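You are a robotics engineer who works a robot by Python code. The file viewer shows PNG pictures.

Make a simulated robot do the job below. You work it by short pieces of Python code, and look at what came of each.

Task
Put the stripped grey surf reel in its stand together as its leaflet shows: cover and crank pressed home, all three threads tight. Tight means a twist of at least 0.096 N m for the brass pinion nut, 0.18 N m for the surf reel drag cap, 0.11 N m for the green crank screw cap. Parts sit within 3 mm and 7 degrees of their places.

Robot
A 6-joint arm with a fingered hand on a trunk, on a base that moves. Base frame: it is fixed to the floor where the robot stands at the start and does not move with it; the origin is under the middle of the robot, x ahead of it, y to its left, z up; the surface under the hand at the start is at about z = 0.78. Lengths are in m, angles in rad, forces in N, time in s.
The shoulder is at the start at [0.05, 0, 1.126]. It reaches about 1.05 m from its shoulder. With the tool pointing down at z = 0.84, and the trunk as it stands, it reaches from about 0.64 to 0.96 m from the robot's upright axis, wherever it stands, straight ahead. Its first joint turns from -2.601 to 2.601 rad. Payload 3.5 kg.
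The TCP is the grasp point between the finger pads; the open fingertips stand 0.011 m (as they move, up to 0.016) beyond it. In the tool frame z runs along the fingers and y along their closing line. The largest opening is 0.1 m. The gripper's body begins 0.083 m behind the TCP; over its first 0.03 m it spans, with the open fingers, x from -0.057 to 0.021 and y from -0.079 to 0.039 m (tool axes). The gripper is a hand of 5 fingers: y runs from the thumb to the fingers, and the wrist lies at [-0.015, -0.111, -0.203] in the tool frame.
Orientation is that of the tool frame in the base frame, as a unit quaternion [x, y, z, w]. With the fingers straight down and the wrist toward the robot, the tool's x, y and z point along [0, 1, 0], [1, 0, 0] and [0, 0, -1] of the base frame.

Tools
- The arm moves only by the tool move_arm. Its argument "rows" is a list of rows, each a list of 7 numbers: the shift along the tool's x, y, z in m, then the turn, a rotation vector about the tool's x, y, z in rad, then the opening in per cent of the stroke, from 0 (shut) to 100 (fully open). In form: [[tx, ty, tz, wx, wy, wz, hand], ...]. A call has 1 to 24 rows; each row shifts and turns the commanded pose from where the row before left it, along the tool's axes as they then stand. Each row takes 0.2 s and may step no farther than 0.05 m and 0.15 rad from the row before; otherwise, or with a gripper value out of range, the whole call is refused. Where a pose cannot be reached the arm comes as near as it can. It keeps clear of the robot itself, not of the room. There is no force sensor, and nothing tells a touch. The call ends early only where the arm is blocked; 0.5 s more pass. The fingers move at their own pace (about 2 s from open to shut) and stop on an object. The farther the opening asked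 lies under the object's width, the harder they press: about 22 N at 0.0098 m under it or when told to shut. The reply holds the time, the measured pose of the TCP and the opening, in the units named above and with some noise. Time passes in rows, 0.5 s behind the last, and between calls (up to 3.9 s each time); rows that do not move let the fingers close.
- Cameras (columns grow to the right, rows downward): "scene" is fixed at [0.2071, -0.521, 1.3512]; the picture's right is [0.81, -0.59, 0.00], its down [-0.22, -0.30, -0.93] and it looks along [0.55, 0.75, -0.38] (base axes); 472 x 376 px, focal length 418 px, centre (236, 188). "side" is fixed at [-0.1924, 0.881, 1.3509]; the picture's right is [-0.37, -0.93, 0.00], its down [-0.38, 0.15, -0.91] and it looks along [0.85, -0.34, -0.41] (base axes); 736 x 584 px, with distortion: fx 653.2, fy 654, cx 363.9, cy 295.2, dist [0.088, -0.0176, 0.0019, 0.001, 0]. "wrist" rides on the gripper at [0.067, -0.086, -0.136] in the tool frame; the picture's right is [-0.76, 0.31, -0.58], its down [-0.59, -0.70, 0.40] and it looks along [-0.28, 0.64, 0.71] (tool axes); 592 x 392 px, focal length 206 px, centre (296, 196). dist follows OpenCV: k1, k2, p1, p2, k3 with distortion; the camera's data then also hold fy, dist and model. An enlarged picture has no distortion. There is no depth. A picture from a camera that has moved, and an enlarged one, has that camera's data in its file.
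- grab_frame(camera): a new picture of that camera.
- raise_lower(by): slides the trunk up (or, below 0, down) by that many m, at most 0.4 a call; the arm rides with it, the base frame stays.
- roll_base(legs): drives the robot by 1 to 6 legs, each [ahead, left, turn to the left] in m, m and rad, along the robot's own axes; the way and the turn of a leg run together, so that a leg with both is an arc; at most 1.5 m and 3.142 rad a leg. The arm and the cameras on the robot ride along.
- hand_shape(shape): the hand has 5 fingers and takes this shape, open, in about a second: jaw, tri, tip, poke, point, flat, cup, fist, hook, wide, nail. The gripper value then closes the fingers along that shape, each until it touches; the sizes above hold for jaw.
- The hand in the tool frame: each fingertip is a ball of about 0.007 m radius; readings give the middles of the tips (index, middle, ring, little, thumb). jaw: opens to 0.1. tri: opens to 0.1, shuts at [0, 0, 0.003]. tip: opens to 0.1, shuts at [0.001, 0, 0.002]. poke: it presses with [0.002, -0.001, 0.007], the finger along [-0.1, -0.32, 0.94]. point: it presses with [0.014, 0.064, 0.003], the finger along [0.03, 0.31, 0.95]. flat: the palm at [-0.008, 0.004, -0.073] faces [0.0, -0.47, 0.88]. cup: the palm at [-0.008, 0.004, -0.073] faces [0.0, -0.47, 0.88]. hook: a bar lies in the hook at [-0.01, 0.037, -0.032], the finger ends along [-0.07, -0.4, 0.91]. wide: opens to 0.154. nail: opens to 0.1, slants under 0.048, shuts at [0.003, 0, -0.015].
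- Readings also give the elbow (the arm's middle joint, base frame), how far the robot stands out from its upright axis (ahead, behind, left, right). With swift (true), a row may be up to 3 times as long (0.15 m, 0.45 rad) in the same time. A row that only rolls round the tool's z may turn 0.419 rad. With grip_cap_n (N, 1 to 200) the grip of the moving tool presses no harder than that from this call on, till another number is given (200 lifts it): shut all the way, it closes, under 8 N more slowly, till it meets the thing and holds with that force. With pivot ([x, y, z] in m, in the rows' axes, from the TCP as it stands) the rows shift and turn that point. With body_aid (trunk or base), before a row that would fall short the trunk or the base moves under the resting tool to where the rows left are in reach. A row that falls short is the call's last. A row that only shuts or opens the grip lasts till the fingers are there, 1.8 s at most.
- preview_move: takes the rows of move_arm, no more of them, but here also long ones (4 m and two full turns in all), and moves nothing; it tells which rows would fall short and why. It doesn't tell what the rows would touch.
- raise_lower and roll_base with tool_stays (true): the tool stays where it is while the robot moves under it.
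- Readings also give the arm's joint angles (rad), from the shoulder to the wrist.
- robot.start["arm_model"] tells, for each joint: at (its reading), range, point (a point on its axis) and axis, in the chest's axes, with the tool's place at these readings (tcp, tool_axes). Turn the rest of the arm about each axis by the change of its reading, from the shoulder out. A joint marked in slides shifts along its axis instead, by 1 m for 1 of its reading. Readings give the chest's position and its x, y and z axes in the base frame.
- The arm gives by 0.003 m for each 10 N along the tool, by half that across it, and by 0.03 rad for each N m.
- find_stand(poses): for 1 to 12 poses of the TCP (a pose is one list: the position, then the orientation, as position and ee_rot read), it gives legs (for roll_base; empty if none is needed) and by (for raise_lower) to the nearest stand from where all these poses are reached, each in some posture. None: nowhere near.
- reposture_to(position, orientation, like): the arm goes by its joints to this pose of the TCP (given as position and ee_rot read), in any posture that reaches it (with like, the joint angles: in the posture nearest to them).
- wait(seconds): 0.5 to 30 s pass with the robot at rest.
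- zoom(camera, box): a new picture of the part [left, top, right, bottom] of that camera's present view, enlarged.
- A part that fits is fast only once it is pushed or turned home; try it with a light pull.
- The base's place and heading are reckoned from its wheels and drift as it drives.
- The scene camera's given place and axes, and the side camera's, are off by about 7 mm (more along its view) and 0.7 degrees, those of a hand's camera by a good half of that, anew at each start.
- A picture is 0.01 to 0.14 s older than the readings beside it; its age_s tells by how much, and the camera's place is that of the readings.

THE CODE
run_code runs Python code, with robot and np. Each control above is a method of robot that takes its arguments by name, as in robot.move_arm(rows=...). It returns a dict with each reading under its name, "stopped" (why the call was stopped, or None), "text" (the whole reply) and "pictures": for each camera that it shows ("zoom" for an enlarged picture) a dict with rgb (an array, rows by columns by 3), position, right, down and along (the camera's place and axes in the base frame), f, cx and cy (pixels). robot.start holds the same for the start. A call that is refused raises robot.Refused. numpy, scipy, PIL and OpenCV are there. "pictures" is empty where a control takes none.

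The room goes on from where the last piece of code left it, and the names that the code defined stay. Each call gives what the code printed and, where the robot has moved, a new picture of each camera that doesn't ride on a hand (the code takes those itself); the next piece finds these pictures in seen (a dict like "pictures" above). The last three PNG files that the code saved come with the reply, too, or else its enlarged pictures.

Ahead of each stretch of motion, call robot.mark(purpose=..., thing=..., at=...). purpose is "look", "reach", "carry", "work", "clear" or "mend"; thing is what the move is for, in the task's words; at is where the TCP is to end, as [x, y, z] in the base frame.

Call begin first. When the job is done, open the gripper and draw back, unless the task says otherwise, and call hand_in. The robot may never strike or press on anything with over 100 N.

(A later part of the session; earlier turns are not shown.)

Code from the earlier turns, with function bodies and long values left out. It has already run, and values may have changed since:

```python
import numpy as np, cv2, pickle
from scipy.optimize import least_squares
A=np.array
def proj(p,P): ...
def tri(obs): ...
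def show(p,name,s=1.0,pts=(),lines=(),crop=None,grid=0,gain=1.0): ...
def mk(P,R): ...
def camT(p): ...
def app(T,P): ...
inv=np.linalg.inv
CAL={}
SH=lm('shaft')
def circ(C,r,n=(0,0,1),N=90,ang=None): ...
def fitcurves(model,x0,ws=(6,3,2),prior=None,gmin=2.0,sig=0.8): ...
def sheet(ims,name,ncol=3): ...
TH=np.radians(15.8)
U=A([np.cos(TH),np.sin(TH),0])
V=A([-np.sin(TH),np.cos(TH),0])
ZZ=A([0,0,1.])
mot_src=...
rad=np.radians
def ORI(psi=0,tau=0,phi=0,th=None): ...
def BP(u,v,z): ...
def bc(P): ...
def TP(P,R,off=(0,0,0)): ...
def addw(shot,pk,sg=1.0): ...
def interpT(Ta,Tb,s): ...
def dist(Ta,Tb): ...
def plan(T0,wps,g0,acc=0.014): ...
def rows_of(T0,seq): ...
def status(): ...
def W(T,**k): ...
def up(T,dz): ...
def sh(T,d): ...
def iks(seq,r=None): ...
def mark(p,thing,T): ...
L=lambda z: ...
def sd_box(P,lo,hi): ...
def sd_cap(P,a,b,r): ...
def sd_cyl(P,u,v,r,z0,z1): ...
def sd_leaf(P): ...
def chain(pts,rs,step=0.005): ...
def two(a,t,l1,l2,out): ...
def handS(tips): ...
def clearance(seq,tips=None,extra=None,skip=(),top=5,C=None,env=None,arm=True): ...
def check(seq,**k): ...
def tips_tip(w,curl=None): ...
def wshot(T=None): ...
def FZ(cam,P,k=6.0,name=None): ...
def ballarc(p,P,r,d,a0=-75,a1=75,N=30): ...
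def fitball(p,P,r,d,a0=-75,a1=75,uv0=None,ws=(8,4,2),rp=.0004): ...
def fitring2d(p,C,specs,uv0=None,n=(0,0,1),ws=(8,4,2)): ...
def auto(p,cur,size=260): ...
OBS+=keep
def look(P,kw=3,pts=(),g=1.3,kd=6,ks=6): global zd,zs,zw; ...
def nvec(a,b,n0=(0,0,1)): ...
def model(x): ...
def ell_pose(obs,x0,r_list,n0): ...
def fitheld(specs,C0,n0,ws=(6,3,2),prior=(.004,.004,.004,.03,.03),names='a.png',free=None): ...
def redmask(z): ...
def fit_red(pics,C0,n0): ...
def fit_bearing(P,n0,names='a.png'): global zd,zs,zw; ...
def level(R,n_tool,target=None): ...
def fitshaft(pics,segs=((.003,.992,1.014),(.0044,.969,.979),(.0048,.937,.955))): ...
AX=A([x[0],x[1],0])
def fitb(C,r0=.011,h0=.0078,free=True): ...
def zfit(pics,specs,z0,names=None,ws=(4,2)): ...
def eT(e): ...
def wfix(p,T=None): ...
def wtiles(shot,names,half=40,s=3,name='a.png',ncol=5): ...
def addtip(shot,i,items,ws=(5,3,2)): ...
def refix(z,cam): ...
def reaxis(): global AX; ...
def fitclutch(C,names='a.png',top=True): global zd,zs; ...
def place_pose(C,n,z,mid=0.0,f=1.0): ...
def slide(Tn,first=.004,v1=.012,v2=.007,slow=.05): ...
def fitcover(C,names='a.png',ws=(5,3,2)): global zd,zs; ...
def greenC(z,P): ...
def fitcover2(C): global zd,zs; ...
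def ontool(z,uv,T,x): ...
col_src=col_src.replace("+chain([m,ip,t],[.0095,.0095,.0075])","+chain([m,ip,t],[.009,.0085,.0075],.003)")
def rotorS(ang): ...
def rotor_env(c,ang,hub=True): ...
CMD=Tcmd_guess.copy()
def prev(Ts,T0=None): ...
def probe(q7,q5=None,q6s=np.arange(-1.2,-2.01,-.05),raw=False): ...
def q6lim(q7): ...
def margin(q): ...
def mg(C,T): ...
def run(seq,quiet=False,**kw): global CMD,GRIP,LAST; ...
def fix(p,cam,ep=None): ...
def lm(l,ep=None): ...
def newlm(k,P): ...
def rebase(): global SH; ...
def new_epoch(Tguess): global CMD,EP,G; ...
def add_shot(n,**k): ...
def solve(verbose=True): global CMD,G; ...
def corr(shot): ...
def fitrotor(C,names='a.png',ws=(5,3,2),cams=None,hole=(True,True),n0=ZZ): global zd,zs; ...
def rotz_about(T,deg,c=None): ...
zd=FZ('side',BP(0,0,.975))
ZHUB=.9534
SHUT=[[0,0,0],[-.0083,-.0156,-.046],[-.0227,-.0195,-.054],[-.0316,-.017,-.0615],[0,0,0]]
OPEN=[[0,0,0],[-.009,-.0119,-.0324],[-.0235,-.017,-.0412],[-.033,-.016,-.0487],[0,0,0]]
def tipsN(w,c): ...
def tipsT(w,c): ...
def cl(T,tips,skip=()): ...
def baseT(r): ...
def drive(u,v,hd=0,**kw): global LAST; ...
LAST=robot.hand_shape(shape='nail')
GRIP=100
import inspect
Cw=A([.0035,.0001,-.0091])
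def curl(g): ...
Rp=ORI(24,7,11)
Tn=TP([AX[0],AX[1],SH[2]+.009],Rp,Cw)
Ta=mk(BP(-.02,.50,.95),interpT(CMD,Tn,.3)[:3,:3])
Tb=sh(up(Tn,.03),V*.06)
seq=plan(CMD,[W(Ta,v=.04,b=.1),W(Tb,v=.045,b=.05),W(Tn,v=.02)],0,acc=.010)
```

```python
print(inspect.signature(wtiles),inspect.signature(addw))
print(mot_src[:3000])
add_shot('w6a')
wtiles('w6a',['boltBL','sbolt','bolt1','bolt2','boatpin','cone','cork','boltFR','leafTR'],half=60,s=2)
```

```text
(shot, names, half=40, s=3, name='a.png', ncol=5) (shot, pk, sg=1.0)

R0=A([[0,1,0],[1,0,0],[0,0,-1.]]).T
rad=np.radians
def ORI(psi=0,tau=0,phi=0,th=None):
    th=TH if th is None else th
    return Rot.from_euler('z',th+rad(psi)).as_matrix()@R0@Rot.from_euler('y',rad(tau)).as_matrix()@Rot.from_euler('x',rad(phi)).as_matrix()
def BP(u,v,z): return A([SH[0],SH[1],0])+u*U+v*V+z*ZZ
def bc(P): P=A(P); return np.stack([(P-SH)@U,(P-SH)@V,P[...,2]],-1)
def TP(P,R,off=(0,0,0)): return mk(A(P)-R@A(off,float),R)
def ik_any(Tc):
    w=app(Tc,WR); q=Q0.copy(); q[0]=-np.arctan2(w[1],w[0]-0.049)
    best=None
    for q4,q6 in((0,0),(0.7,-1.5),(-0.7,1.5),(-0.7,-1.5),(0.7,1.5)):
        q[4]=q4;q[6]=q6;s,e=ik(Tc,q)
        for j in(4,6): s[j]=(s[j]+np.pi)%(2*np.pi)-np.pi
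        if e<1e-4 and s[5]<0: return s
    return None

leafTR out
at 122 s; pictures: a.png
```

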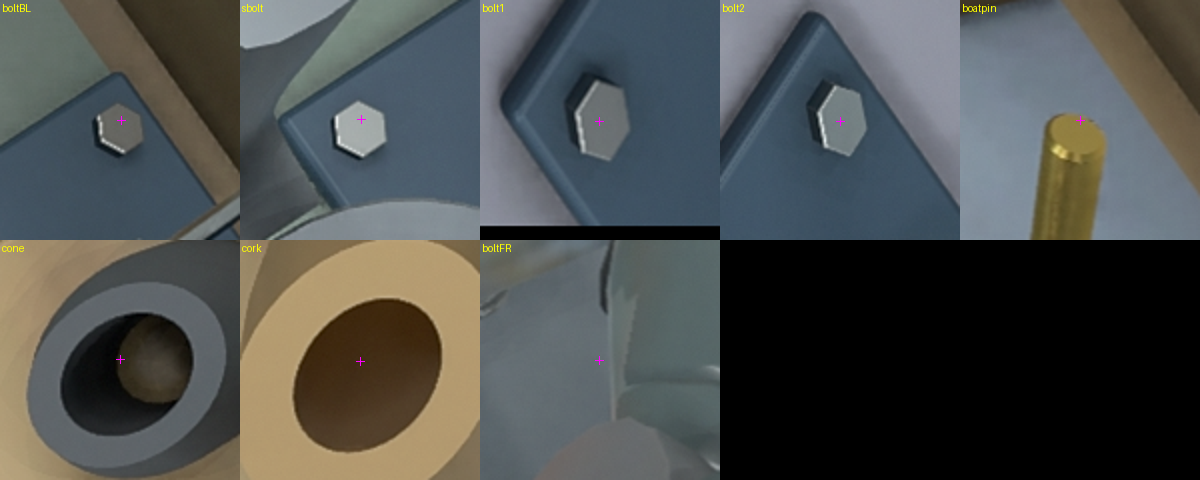

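```python
n0=len(OBS)
addw('w6a',{'boltBL':(121,127),'sbolt':(361,128),'bolt1':(603,119),'bolt2':(843,120),'boatpin':(1076,133),'cone':(127,374),'cork':(367,375)})
wp=wshot()
for o in OBS[n0:]:
    q=app(inv(camT(wp)),lm(o[2]));print(o[2],(q[:2]/q[2]-o[3])*206*6)
ims=addtip('w6a',0,[('side',zd,-U*.8-ZZ*.2,(-60,60),None)])+addtip('w6a',4,[('side',zd,U,(-60,60),None)])
sheet(ims,'a.png')
```

```text
boltBL [ 0.1619 -3.0826]
sbolt [ 0.1211 -4.276 ]
bolt1 [-1.6792  1.1894]
bolt2 [-1.4215  0.7237]
boatpin [ 2.4504 -6.0065]
cone [-3.169  -7.0806]
cork [-3.2014 -6.9548]
side tip px off [-6.9508  5.3783]
side tip px off [-2.5122  3.4469]
at 122 s; pictures: a.png
```

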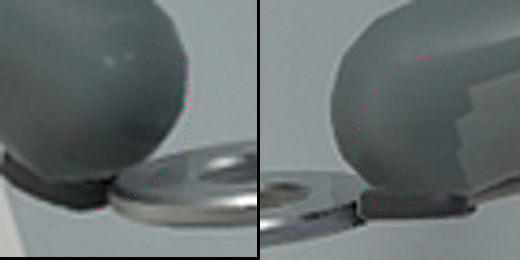

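```python
OBS.pop();OBS.pop()
solve()
print('shot',CAL['sh','w6a'])
cf=corr('w6a')
P=A([AX[0],AX[1],SH[2]+.005]);zd=FZ('side',P,6);zs=FZ('scene',P,6);zw=FZ('wrist',P,5)
ft=A(LAST['fingertips'])
for z,n,s in((zd,'a.png',1.3),(zs,'b.png',2),(zw,'c.png',1.6)):
    Cn=app(CMD,Cw);nn=-CMD[:3,2]
    show(z,n,s,pts=[proj(z,t) for t in (SH,Cn,app(CMD,ft[0]),app(CMD,ft[4]))],lines=[proj(z,circ(Cn,.011,nn)),proj(z,circ(Cn,.0055,nn)),proj(z,circ([AX[0],AX[1],.9795],.0045)),proj(z,circ([AX[0],AX[1],ZHUB],.0258))],gain=1.3)
```

```text
rms 0.38525967815735107
scene [-0.0075  0.0003  0.0107 -0.0084  0.0137 -0.0142] sd [0.0017 0.0014 0.0011 0.0013 0.002  0.0013]
side [-0.0007  0.0029 -0.0091  0.0009 -0.0013 -0.0103] sd [0.0028 0.0016 0.0015 0.0014 0.002  0.0013]
wrist [ 0.0044  0.0024 -0.0043  0.0029 -0.0003  0.0049] sd [0.0004 0.0003 0.0004 0.0013 0.0014 0.0012]
('ep', 1) [-0.0023  0.0019 -0.0022  0.0013 -0.0016 -0.0002] sd [0.0011 0.0009 0.0021 0.0008 0.0009 0.0014]
('ep', 2) [-0.0023  0.0008  0.0076  0.0014 -0.0006 -0.0009] sd [0.0012 0.001  0.0029 0.0008 0.0016 0.0017]
('ep', 3) [-0.0072  0.0032 -0.0008  0.002   0.0002  0.0008] sd [0.0012 0.001  0.0023 0.0008 0.0013 0.0017]
axis [-0.0001 -0.      0.    ] 0.164390851628494
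cmd moved mm [0.2  1.08 0.63] [-0.0009 -0.0001 -0.0007]
shot [ 0.0002  0.0001 -0.0002 -0.0009  0.0015  0.0021]
at 122 s; pictures: a.png, b.png, c.png
```

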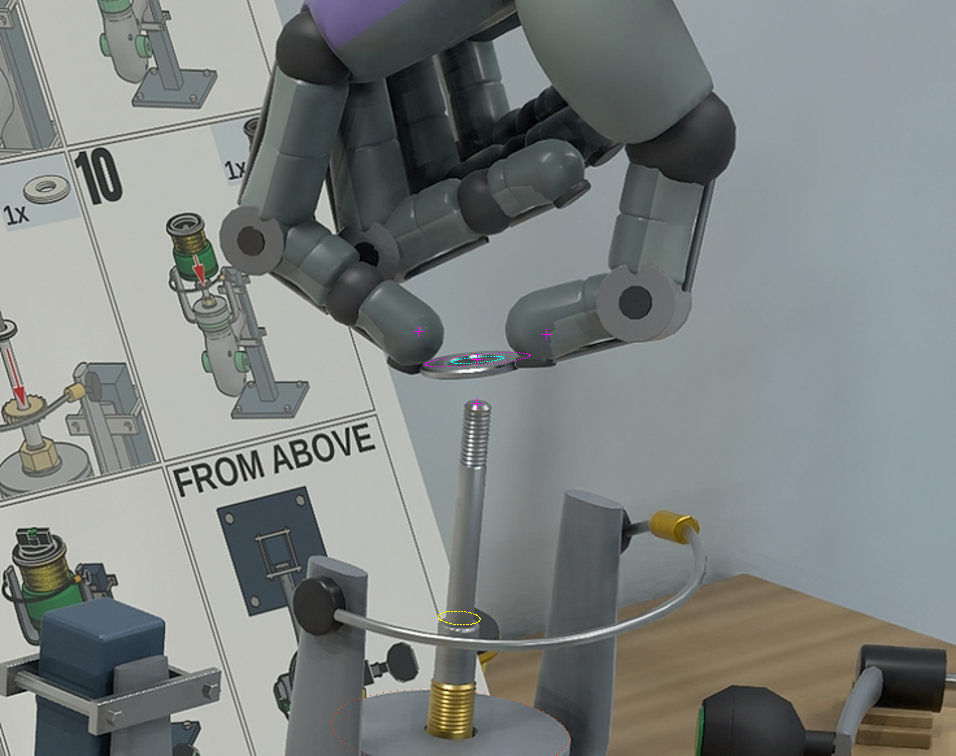

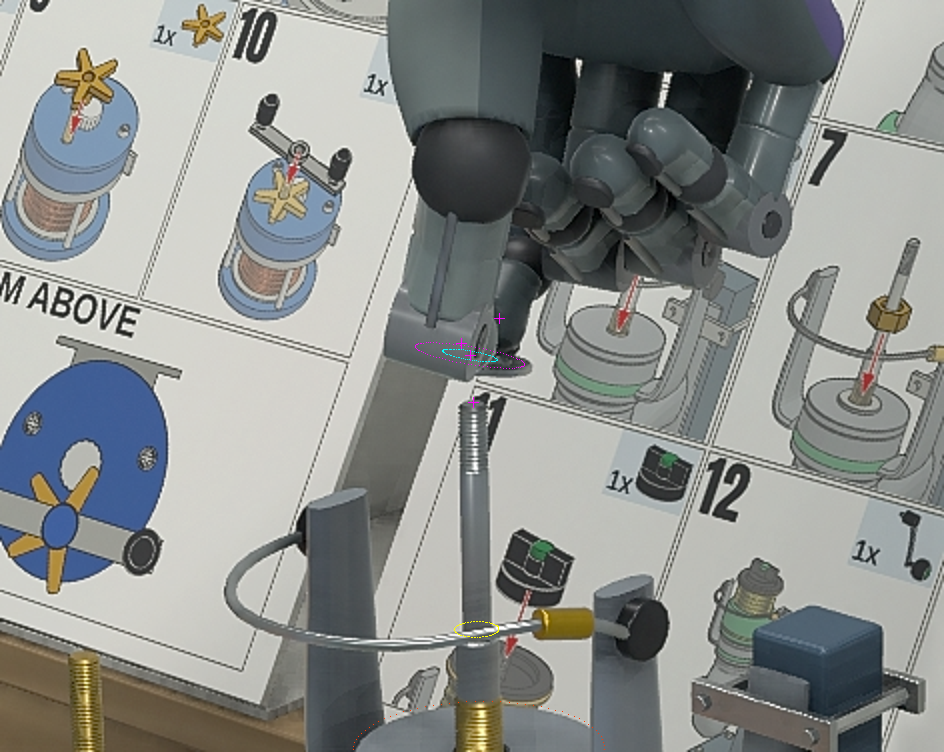

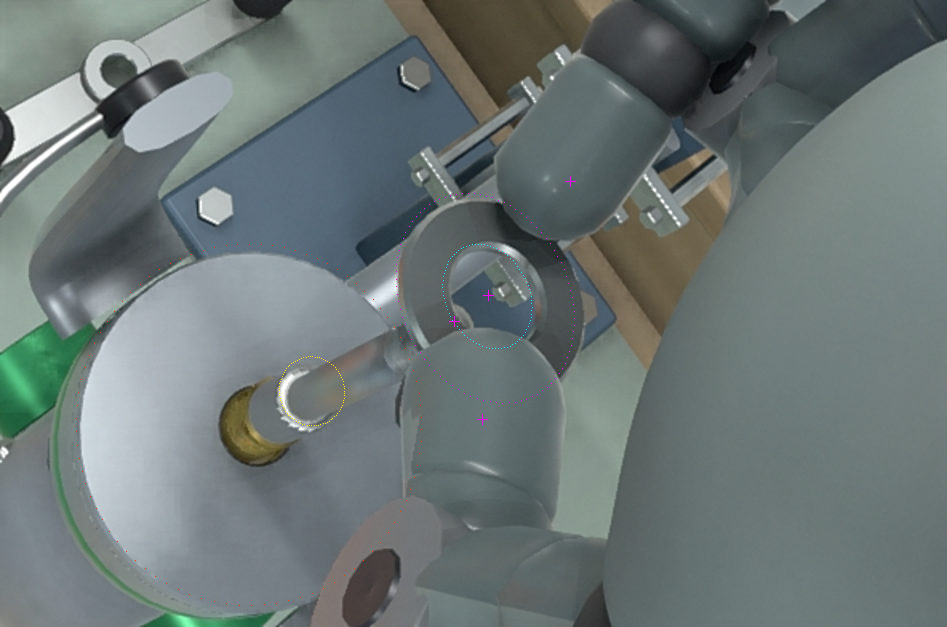

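```python
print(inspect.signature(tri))
res=tri([(zd,A([473,363])/1.3),(zs,A([476,360])/2),(zw,A([496,295])/1.6)]);print(res)
C=res[0];print(bc(C),bc(AX),app(inv(CMD),C))
```

```text
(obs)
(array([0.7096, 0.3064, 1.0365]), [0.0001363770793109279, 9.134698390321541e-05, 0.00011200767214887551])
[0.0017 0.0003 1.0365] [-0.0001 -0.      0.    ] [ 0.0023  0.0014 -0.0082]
at 122 s; pictures: none, as the robot has not moved
```

```python
Cw=app(inv(CMD),C)
Tn=TP([AX[0],AX[1],.9835],CMD[:3,:3],Cw)
seq=slide(Tn,first=.003,v1=.012,v2=.008,slow=.02);check(seq,tips=tipsN(.012,curl(0)))
run(seq)
P=A([AX[0],AX[1],.98]);look(P,kw=5,pts=[app(CMD,Cw)])
```

```text
7 rows; margin 0.56 dq max [0.   0.02 0.   0.   0.   0.02 0.01] end q [ 0.18  1.54  0.    0.11  0.37 -1.24 -0.65]
  clear [('index', 'shaft', 2.4, 1), ('thumb', 'shaft', 3.6, 4), ('middle', 'shaft', 4.3, 5), ('thumb', 'rotor', 4.8, 6), ('ring', 'rotor', 16.2, 6)]
t 124.0 bench [-0.0028 -0.0063  0.9767] err mm [ 0.6 -3.8  1.2] rot [-0.0015  0.0034 -0.0139] w 0.0129 chest z 1.2085
   tips [[0.0024, 0.0133, -0.0156], [-0.0088, -0.0159, -0.0461], [-0.0233, -0.0196, -0.0534], [-0.0316, -0.018, -0.061], [0.0015, -0.0147, -0.0135]] q [0.192, 1.548, 0.0, 0.112, 0.365, -1.248, -0.642]
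at 124 s; pictures: scene, side, a.png, b.png, c.png
```

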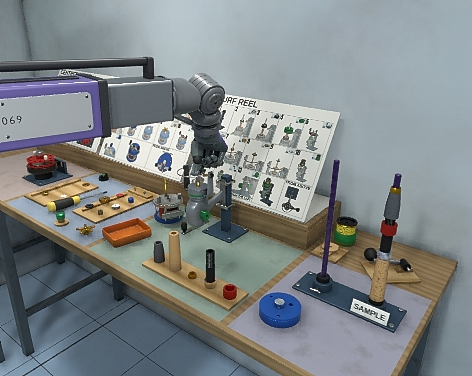

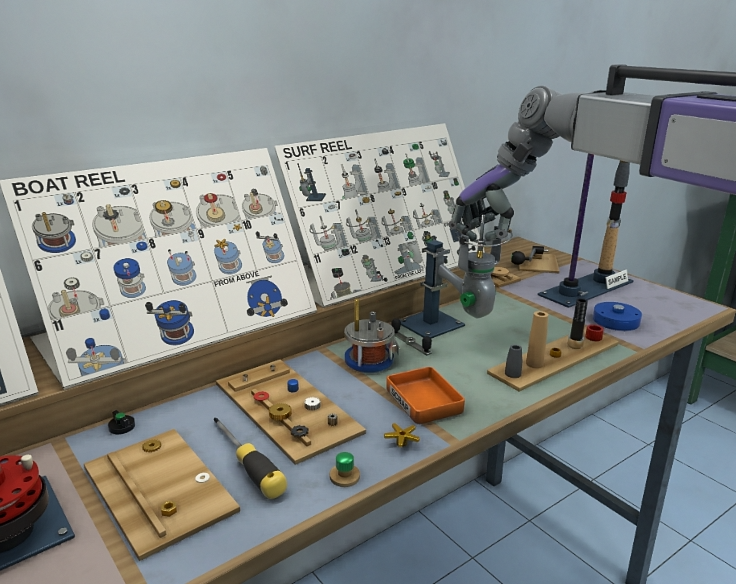

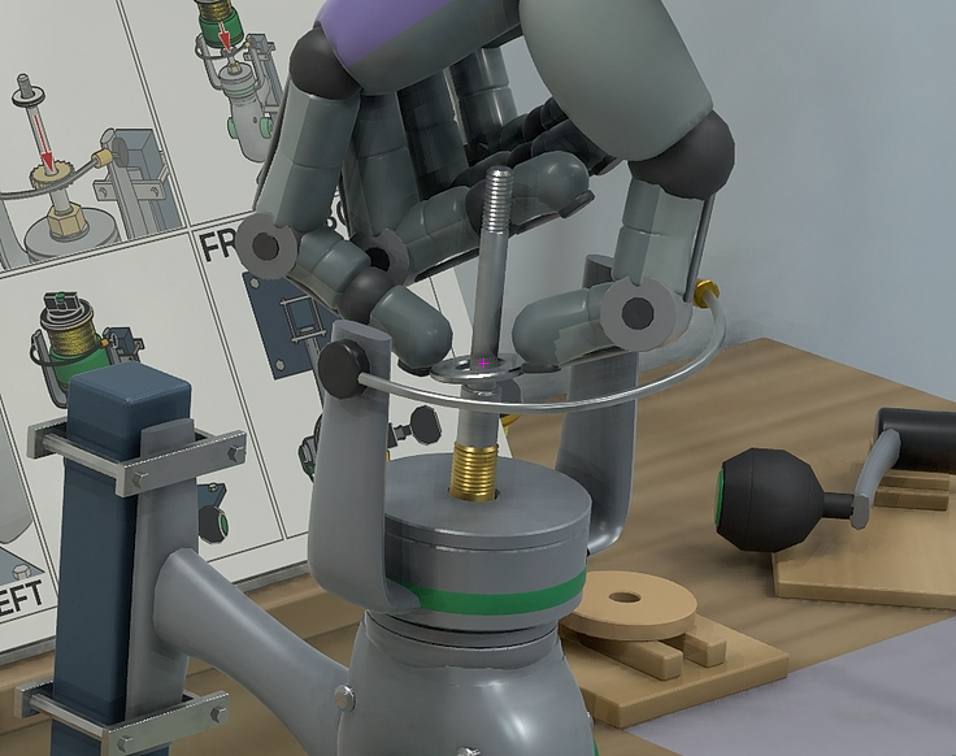

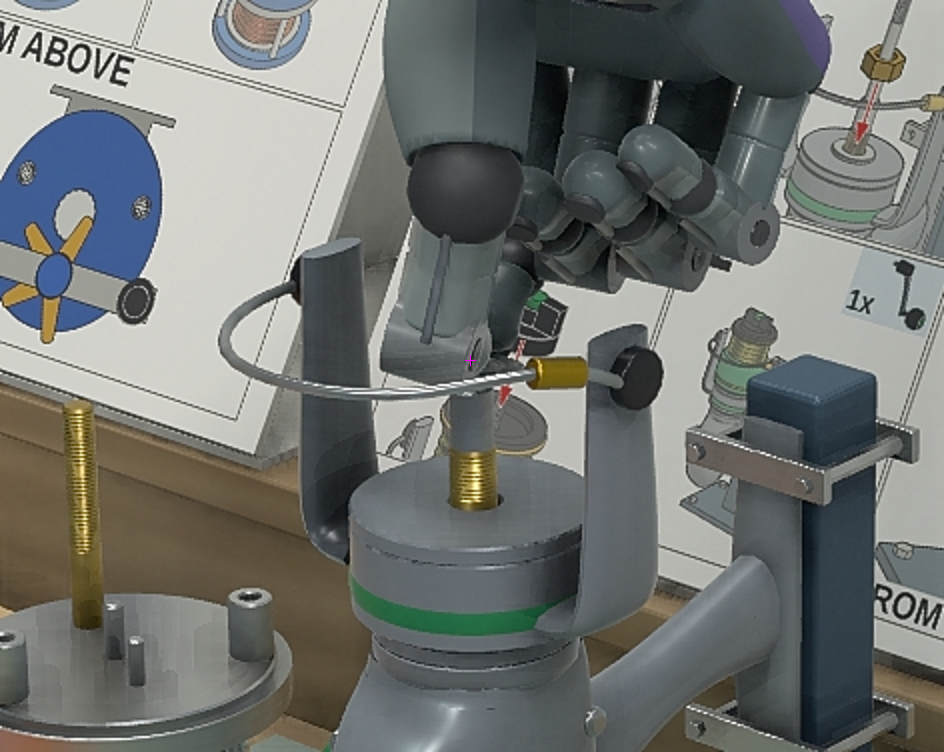

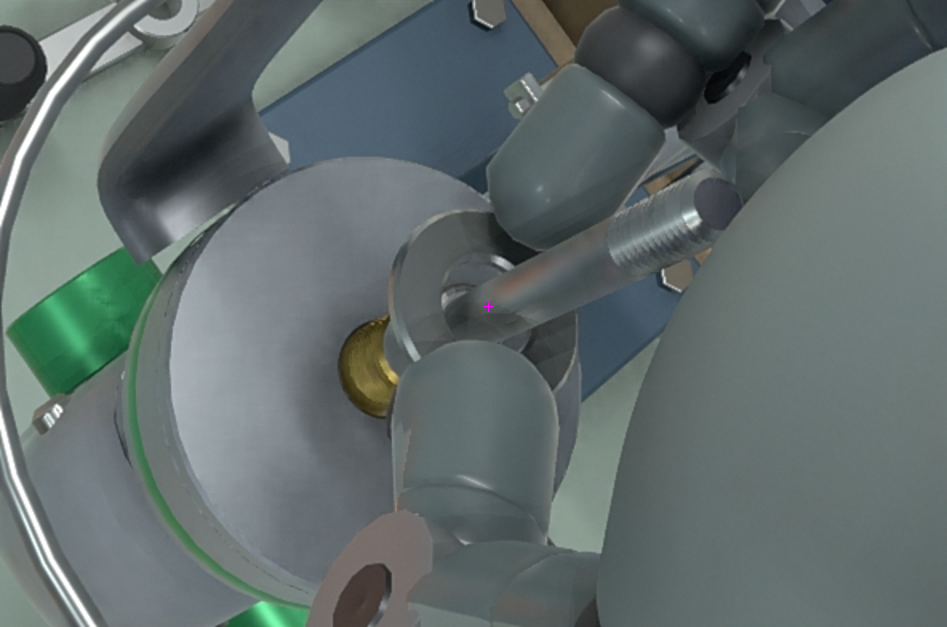

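```python
Cn=app(CMD,Cw);nn=-CMD[:3,2]
def crop(z,P,half,s,**k):
    c=proj(z,P);return show(z,None,s,crop=[c[0]-half,c[1]-half,c[0]+half,c[1]+half],gain=1.4,**k)
zw6=FZ('wrist',Cn,6)
ims=[crop(zd,Cn,55,5),crop(zd,Cn,55,5,lines=[proj(zd,circ(Cn,.011,nn)),proj(zd,circ(Cn,.0055,nn)),proj(zd,circ([AX[0],AX[1],.978],.0045))]),crop(zw6,Cn,90,3),crop(zw6,Cn,90,3,lines=[proj(zw6,circ(Cn,.011,nn)),proj(zw6,circ(Cn,.0055,nn)),proj(zw6,circ([AX[0],AX[1],.978],.0045)),proj(zw6,circ([AX[0],AX[1],.9835],.003))])]
sheet(ims,'a.png',2)
```

```text
at 124 s; pictures: a.png
```

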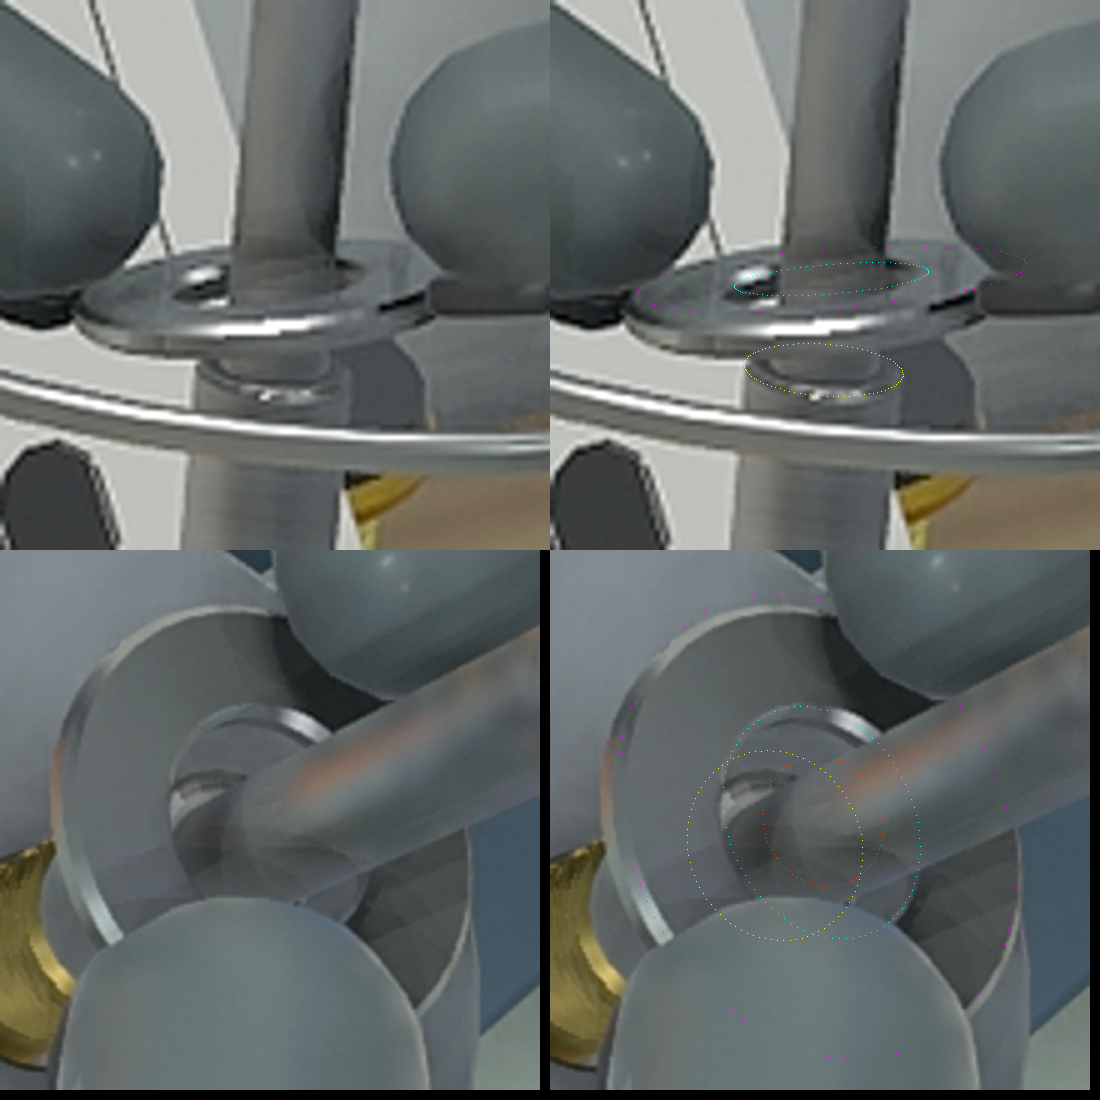

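```python
Cw=Cw+A([0,.0007,0])
Tn=TP([AX[0],AX[1],.9665],CMD[:3,:3],Cw)
seq=slide(Tn,first=.001,v1=.006,v2=.005,slow=.05);check(seq,tips=tipsN(.012,curl(0)));print(clearance(seq[-1:],tips=tipsN(.017,curl(17))))
run(seq)
P=A([AX[0],AX[1],.97]);look(P,kw=5,pts=[app(CMD,Cw)])
```

```text
4 rows; margin 0.56 dq max [0.   0.01 0.   0.   0.   0.01 0.  ] end q [ 0.19  1.51  0.    0.11  0.37 -1.22 -0.66]
  clear [('index', 'shaft', -0.1, 1), ('thumb', 'rotor', 1.3, 3), ('thumb', 'shaft', 2.4, 2), ('ring', 'rotor', 4.1, 3), ('middle', 'shaft', 4.3, 0)]
[('thumb', 'rotor', -0.4, 0), ('ring', 'rotor', 0.8, 0), ('index', 'shaft', 2.4, 0), ('middle', 'shaft', 4.1, 0), ('little', 'rotor', 4.8, 0)]
t 125.1 bench [-0.0039 -0.0079  0.9603] err mm [ 0.5 -5.3  1.7] rot [ 0.0006  0.0025 -0.0115] w 0.0122 chest z 1.2085
   tips [[0.0036, 0.0143, -0.0141], [-0.0088, -0.0159, -0.0461], [-0.0233, -0.0196, -0.0534], [-0.0316, -0.018, -0.061], [0.0023, -0.0148, -0.015]] q [0.194, 1.52, 0.0, 0.112, 0.368, -1.222, -0.651]
at 125 s; pictures: scene, side, a.png, b.png, c.png
```

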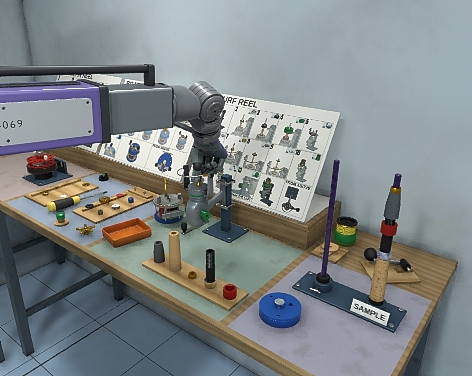

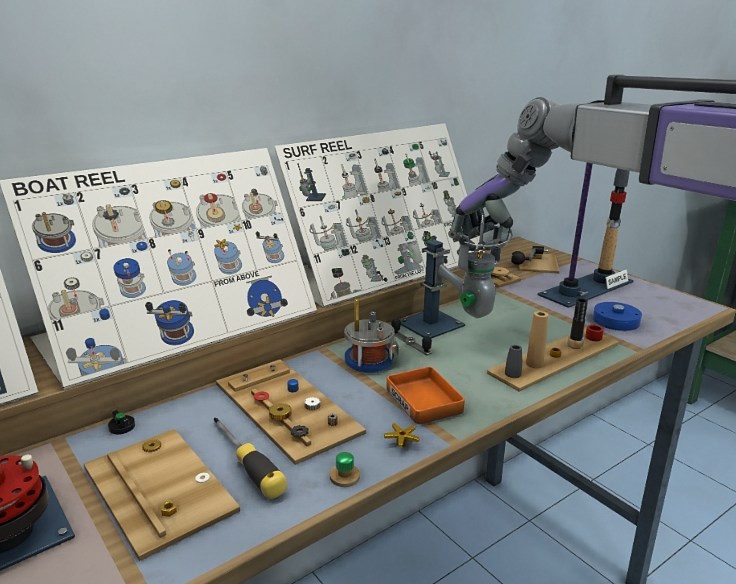

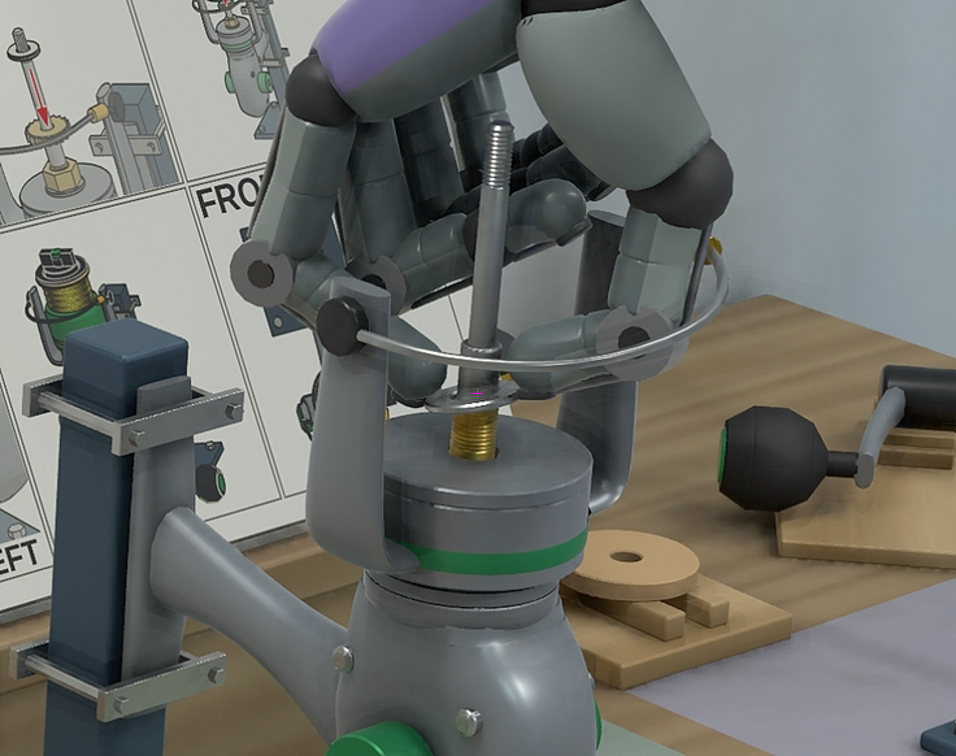

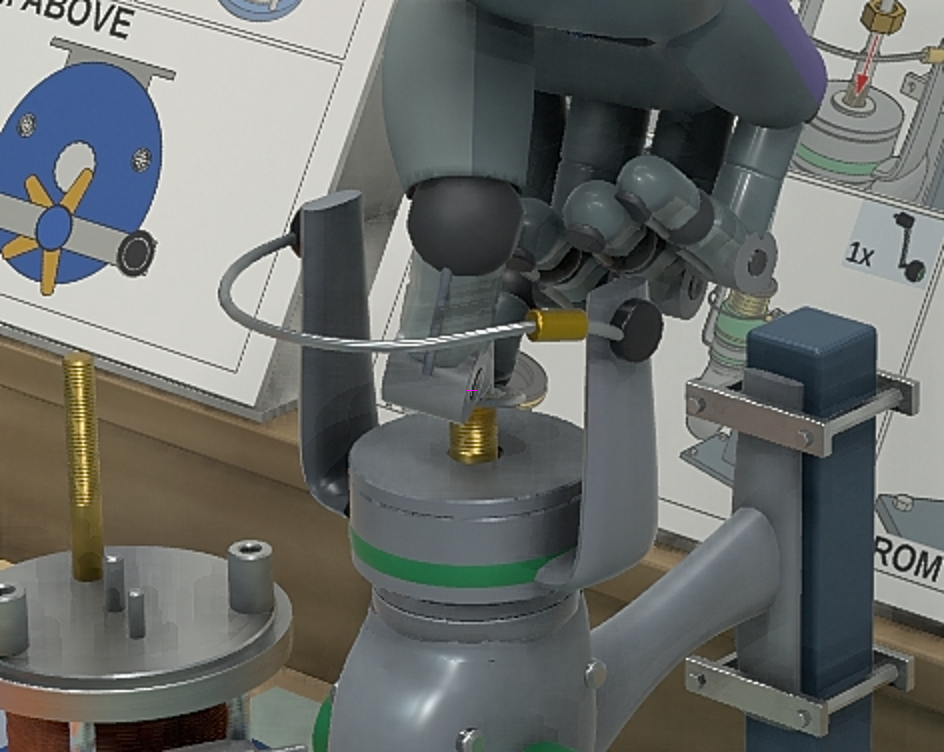

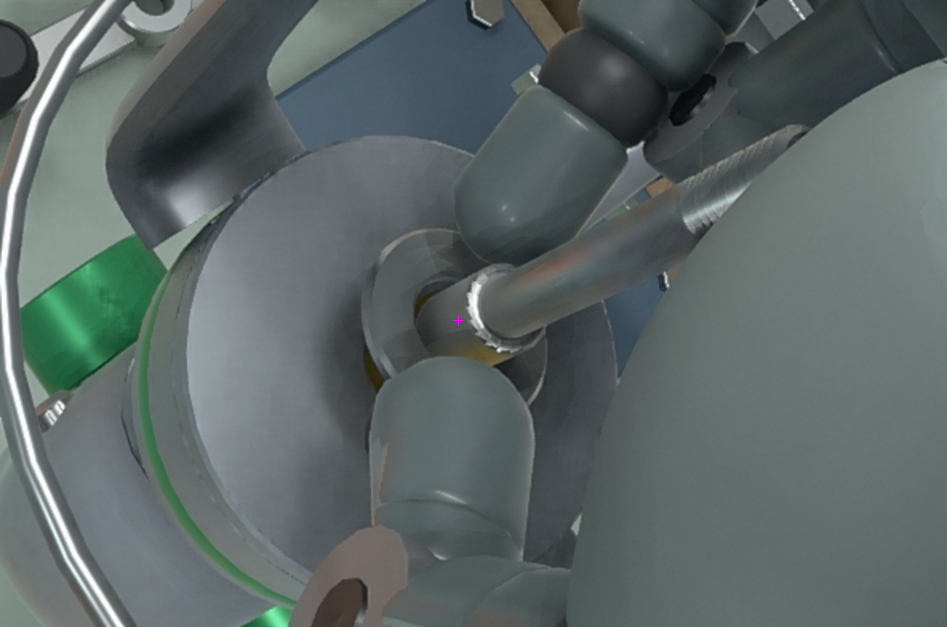

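```python
mark('clear','steel washer',CMD)
T1_=up(CMD,-.001);T2_=sh(T1_,CMD[:3,1]*.001)
run([(T1_,0),(T2_,17),(T2_,17),(T2_,17)])
P=A([AX[0],AX[1],.965]);look(P,kw=5)
```

```text
t 126.3 bench [-0.0025 -0.0065  0.9586] err mm [ 0.7 -4.1  1.2] rot [-0.0038  0.0024 -0.011 ] w 0.0175 chest z 1.2085
   tips [[0.0033, 0.0172, -0.0144], [-0.0084, -0.0151, -0.0424], [-0.0229, -0.0193, -0.0498], [-0.0319, -0.0172, -0.0574], [0.0026, -0.0173, -0.0155]] q [0.192, 1.518, 0.0, 0.113, 0.368, -1.22, -0.651]
at 126 s; pictures: scene, side, a.png, b.png, c.png
```

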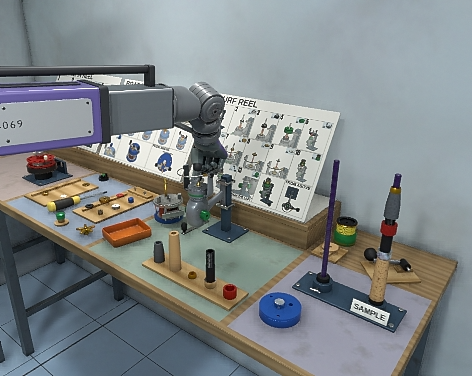

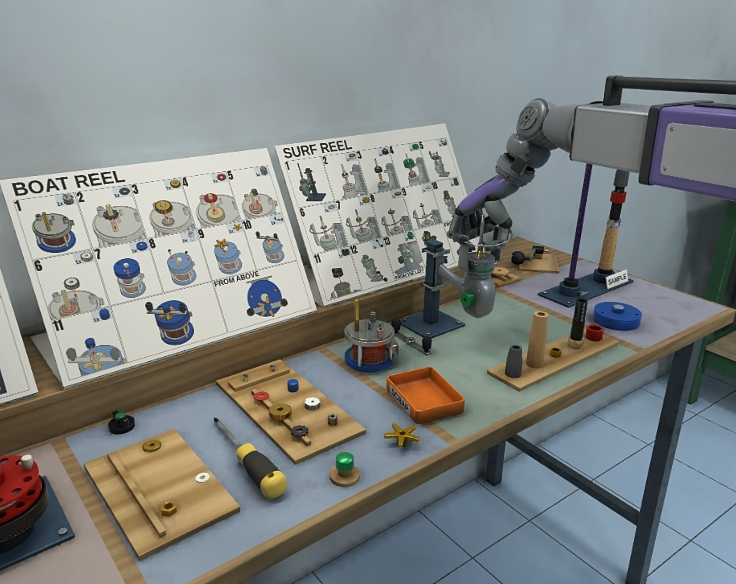

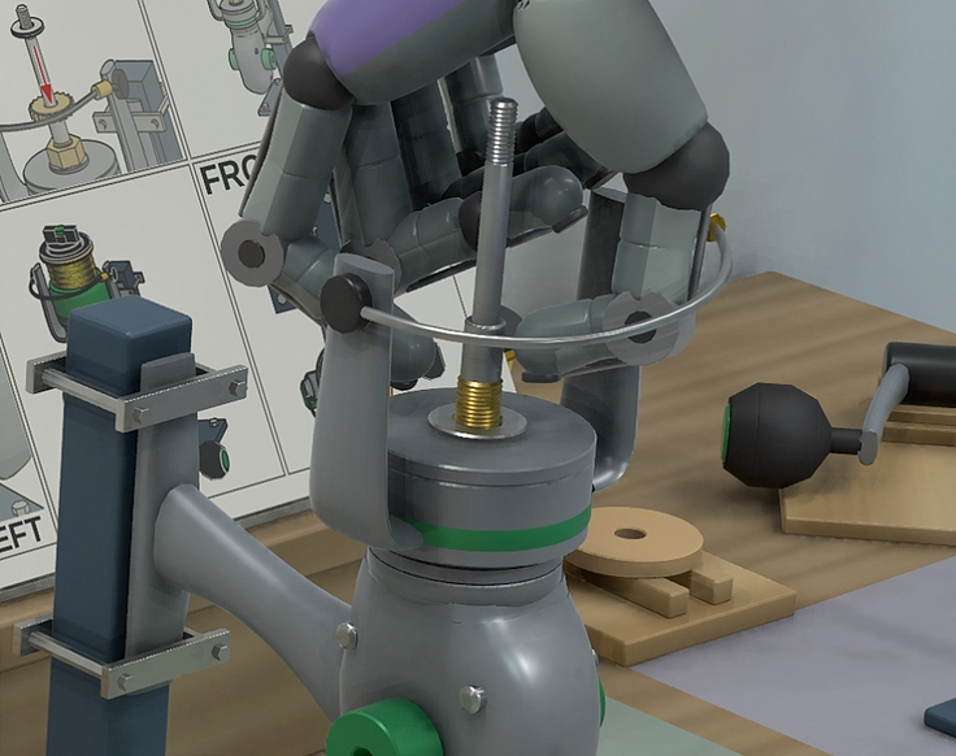

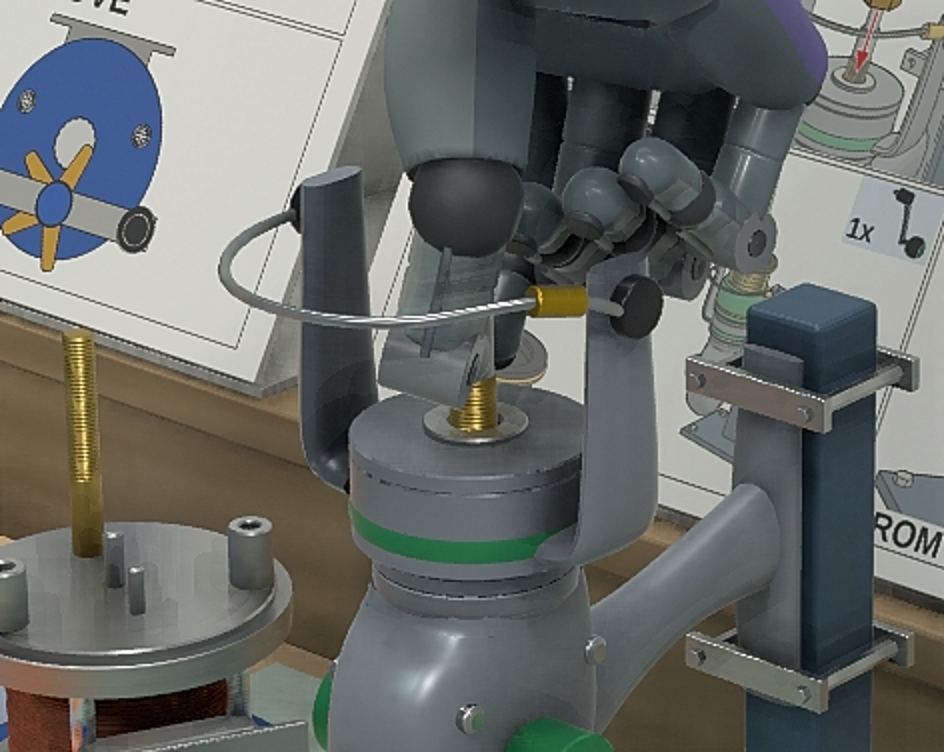

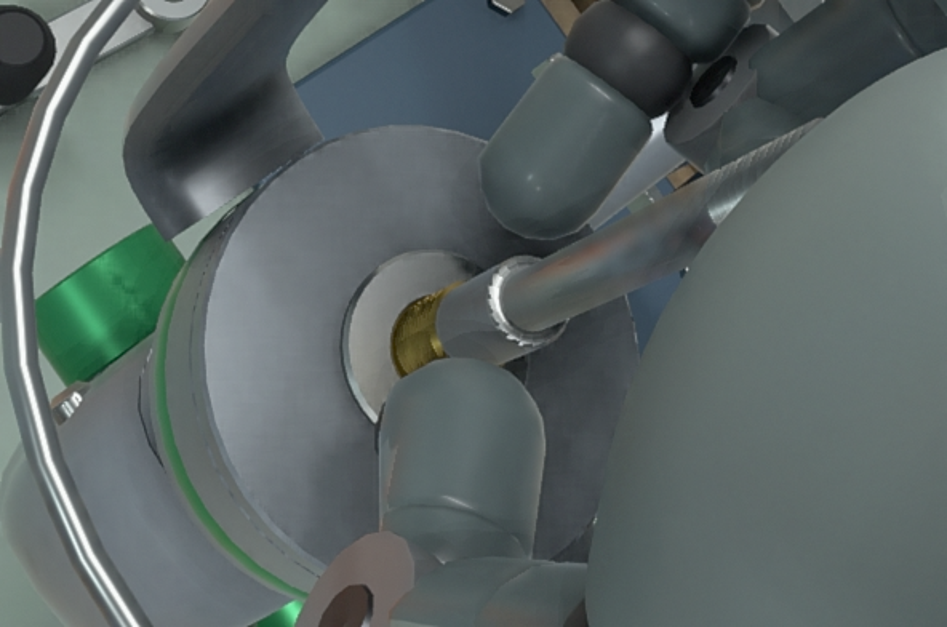

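```python
Pn=lm('nut');zd=FZ('side',Pn,6);zs=FZ('scene',Pn,6)
def hexpts(C,af,a,dz=0): 
    t=TH+rad(a)+rad(30)+np.arange(7)*np.pi/3;R_=af/np.sqrt(3);return A(C)+np.stack([R_*np.cos(t),R_*np.sin(t),0*t+dz],1)
def seg(a,b,N=12,m=.12): return A(a)+np.outer(np.linspace(m,1-m,N),A(b)-A(a))
def hexcur(p,C,af,a,h):
    T_=hexpts(C,af,a);B_=hexpts(C,af,a,-h);out=[];v=p['position']-C;face=[((T_[i]+T_[i+1])/2-C)@(p['position']-(T_[i]+T_[i+1])/2)>0 for i in range(6)]
    for i in range(6):
        if face[i]: out.append((p,seg(B_[i],B_[i+1])))
        else: out.append((p,seg(T_[i],T_[i+1])))
        if face[i] or face[i-1]: out.append((p,seg(T_[i],B_[i],8,.2)))
    return out
best=[]
for a0 in range(-30,30,10):
    model=lambda x:hexcur(zd,x[:3],x[3],a0+x[4]*1000,x[5])+hexcur(zs,x[:3],x[3],a0+x[4]*1000,x[5])
    try:
        x,e=fitcurves(model,[*Pn,.017,0,.0078],ws=(5,3,2),prior=[.002,.002,.001,.001,.005,.001]);best.append((e,a0+x[4]*1000,x))
    except Exception as ex: print(a0,ex)
for b_ in best: print(round(b_[0],2),round(b_[1],1),bc(b_[2][:3]),b_[2][3],b_[2][5])
sheet([crop(zd,Pn,70,4),crop(zs,Pn,35,8)],'a.png',2)
```

```text
-30 operands could not be broadcast together with shapes (12,2) (8,2) 
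0 operands could not be broadcast together with shapes (8,2) (12,2) 
20 operands could not be broadcast together with shapes (12,2) (8,2) 
0.31 -21.7 [-0.0804  0.6055  0.7934] 0.018829632365631722 0.00634322853334658
0.23 2.5 [-0.0804  0.6055  0.7946] 0.016988018752421622 0.008224135232423239
0.23 10.9 [-0.0803  0.6055  0.7944] 0.016827325995800516 0.007827144461631056
at 126 s; pictures: a.png
```

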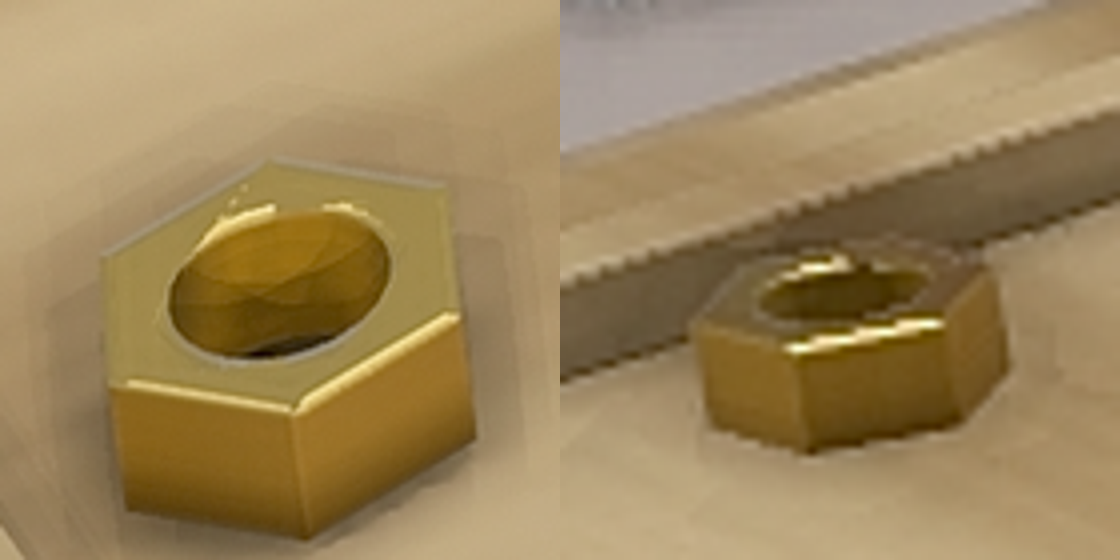

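```python
def uncrop(z,P,half,s,xy,off=(0,0)):
    c=proj(z,P);o=np.floor(c-half) if False else c-half
    return (A(xy,float)-A(off))/s+o
top=[(103,258),(272,158),(447,185),(459,315),(297,410),(108,385)];bot=[(126,510),(308,541),(476,438)]
st=[(693,325),(795,352),(945,322)];sb=[(708,425),(808,453),(960,425),(1010,370)]
def resn(x):
    T_=hexpts(x[:3],x[3],x[4])[:6];B_=hexpts(x[:3],x[3],x[4],-x[5])[:6];r=[]
    for z,half,s,off,L_,Q in((zd,70,4,(0,0),top,T_),(zd,70,4,(0,0),bot,B_),(zs,35,8,(560,0),st,T_),(zs,35,8,(560,0),sb,B_)):
        q=proj(z,Q)
        for xy in L_:
            d=q-uncrop(z,Pn,half,s,xy,off);r.append(d[np.argmin((d**2).sum(1))])
    return np.concatenate(r)
sol=min((least_squares(resn,[*Pn,.017,a0,.008],x_scale=[1e-3]*4+[1,1e-3]) for a0 in(-20,0,20)),key=lambda s:s.cost);x=sol.x
print(bc(x[:3]),x[3:],np.abs(sol.fun).max(),x[2]-x[5]);NUT=x.copy()
```

```text
[-0.0799  0.6052  0.7939] [ 0.0168 10.55    0.008 ] 1.403332965363461 0.7859647735438395
at 126 s; pictures: none, as the robot has not moved
```

```python
TIP=A([.0007,-.0006,.003])
Pn=NUT[:3]
Tg=TP([Pn[0],Pn[1],.7935],ORI(10.5,4,2),TIP)
Tu=up(CMD,.085);Tu2=mk(Tu[:3,3]+V*.04+ZZ*.015,interpT(Tu,Tg,.15)[:3,:3])
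seq=plan(CMD,[W(up(CMD,.02),v=.01,b=.005),W(Tu,v=.03,b=.012),W(Tu2,v=.03)],GRIP,acc=.008)
check(seq,tips=tipsN(.017,curl(17)))
mark('clear','steel washer',Tu2);run(seq,quiet=True)
mark('reach','brass pinion nut',Tg)
LAST=robot.hand_shape(shape='tip');GRIP=100;status()
Th=up(Tg,.014)
seq=plan(CMD,[W(mk(BP(-.07,.52,.96),Tg[:3,:3]),v=.045,b=.12,g=27),W(up(Tg,.06),v=.04,b=.04),W(Th,v=.02)],GRIP,acc=.010)
check(seq,tips=tipsT(.03,OPEN))
run(seq)
ft=A(LAST['fingertips'])
look(Pn+A([0,0,.007]),kw=5,pts=[Pn,app(CMD,ft[0]),app(CMD,ft[4])])
```

```text
8 rows; margin 0.51 dq max [0.03 0.05 0.   0.01 0.01 0.04 0.05] end q [ 0.12  1.68  0.    0.1   0.32 -1.32 -0.5 ]
  clear [('thumb', 'rotor', 0.9, 0), ('index', 'shaft', 3.4, 0), ('thumb', 'shaft', 4.1, 0), ('middle', 'shaft', 4.2, 0), ('ring', 'rotor', 5.3, 0)]
t 129.2 bench [-0.0003  0.0333  1.0595] err mm [ 2.8 -3.8  2.1] rot [-0.0005  0.0021 -0.0068] w 0.0972 chest z 1.2085
   tips [[0.0014, 0.0542, 0.0004], [-0.0092, -0.0117, -0.0318], [-0.0235, -0.0181, -0.0416], [-0.0333, -0.0161, -0.0485], [0.0018, -0.0562, 0.0025]] q [0.124, 1.686, 0.0, 0.103, 0.323, -1.321, -0.501]
19 rows; margin 0.33 dq max [0.08 0.04 0.   0.02 0.07 0.05 0.12] end q [-0.85  1.3   0.    0.23 -0.44 -0.81  0.91]
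  clear [('index', 'rail', 7.3, 18), ('thumb', 'nut', 9.0, 18), ('index', 'nut', 9.1, 18), ('index', 'tray', 12.9, 18), ('thumb', 'rail', 13.4, 18)]
t 133.6 bench [-0.0731  0.6013  0.8112] err mm [ 6.5 -1.4  0.8] rot [-0.0011  0.0011 -0.0092] w 0.0246 chest z 1.2075
   tips [[-0.0001, 0.0199, 0.0038], [-0.0092, -0.0117, -0.0318], [-0.0235, -0.0181, -0.0416], [-0.0333, -0.0161, -0.0485], [-0.0009, -0.0212, 0.0028]] q [-0.843, 1.3, 0.0, 0.23, -0.435, -0.812, 0.908]
at 134 s; pictures: scene, side, a.png, b.png, c.png
```

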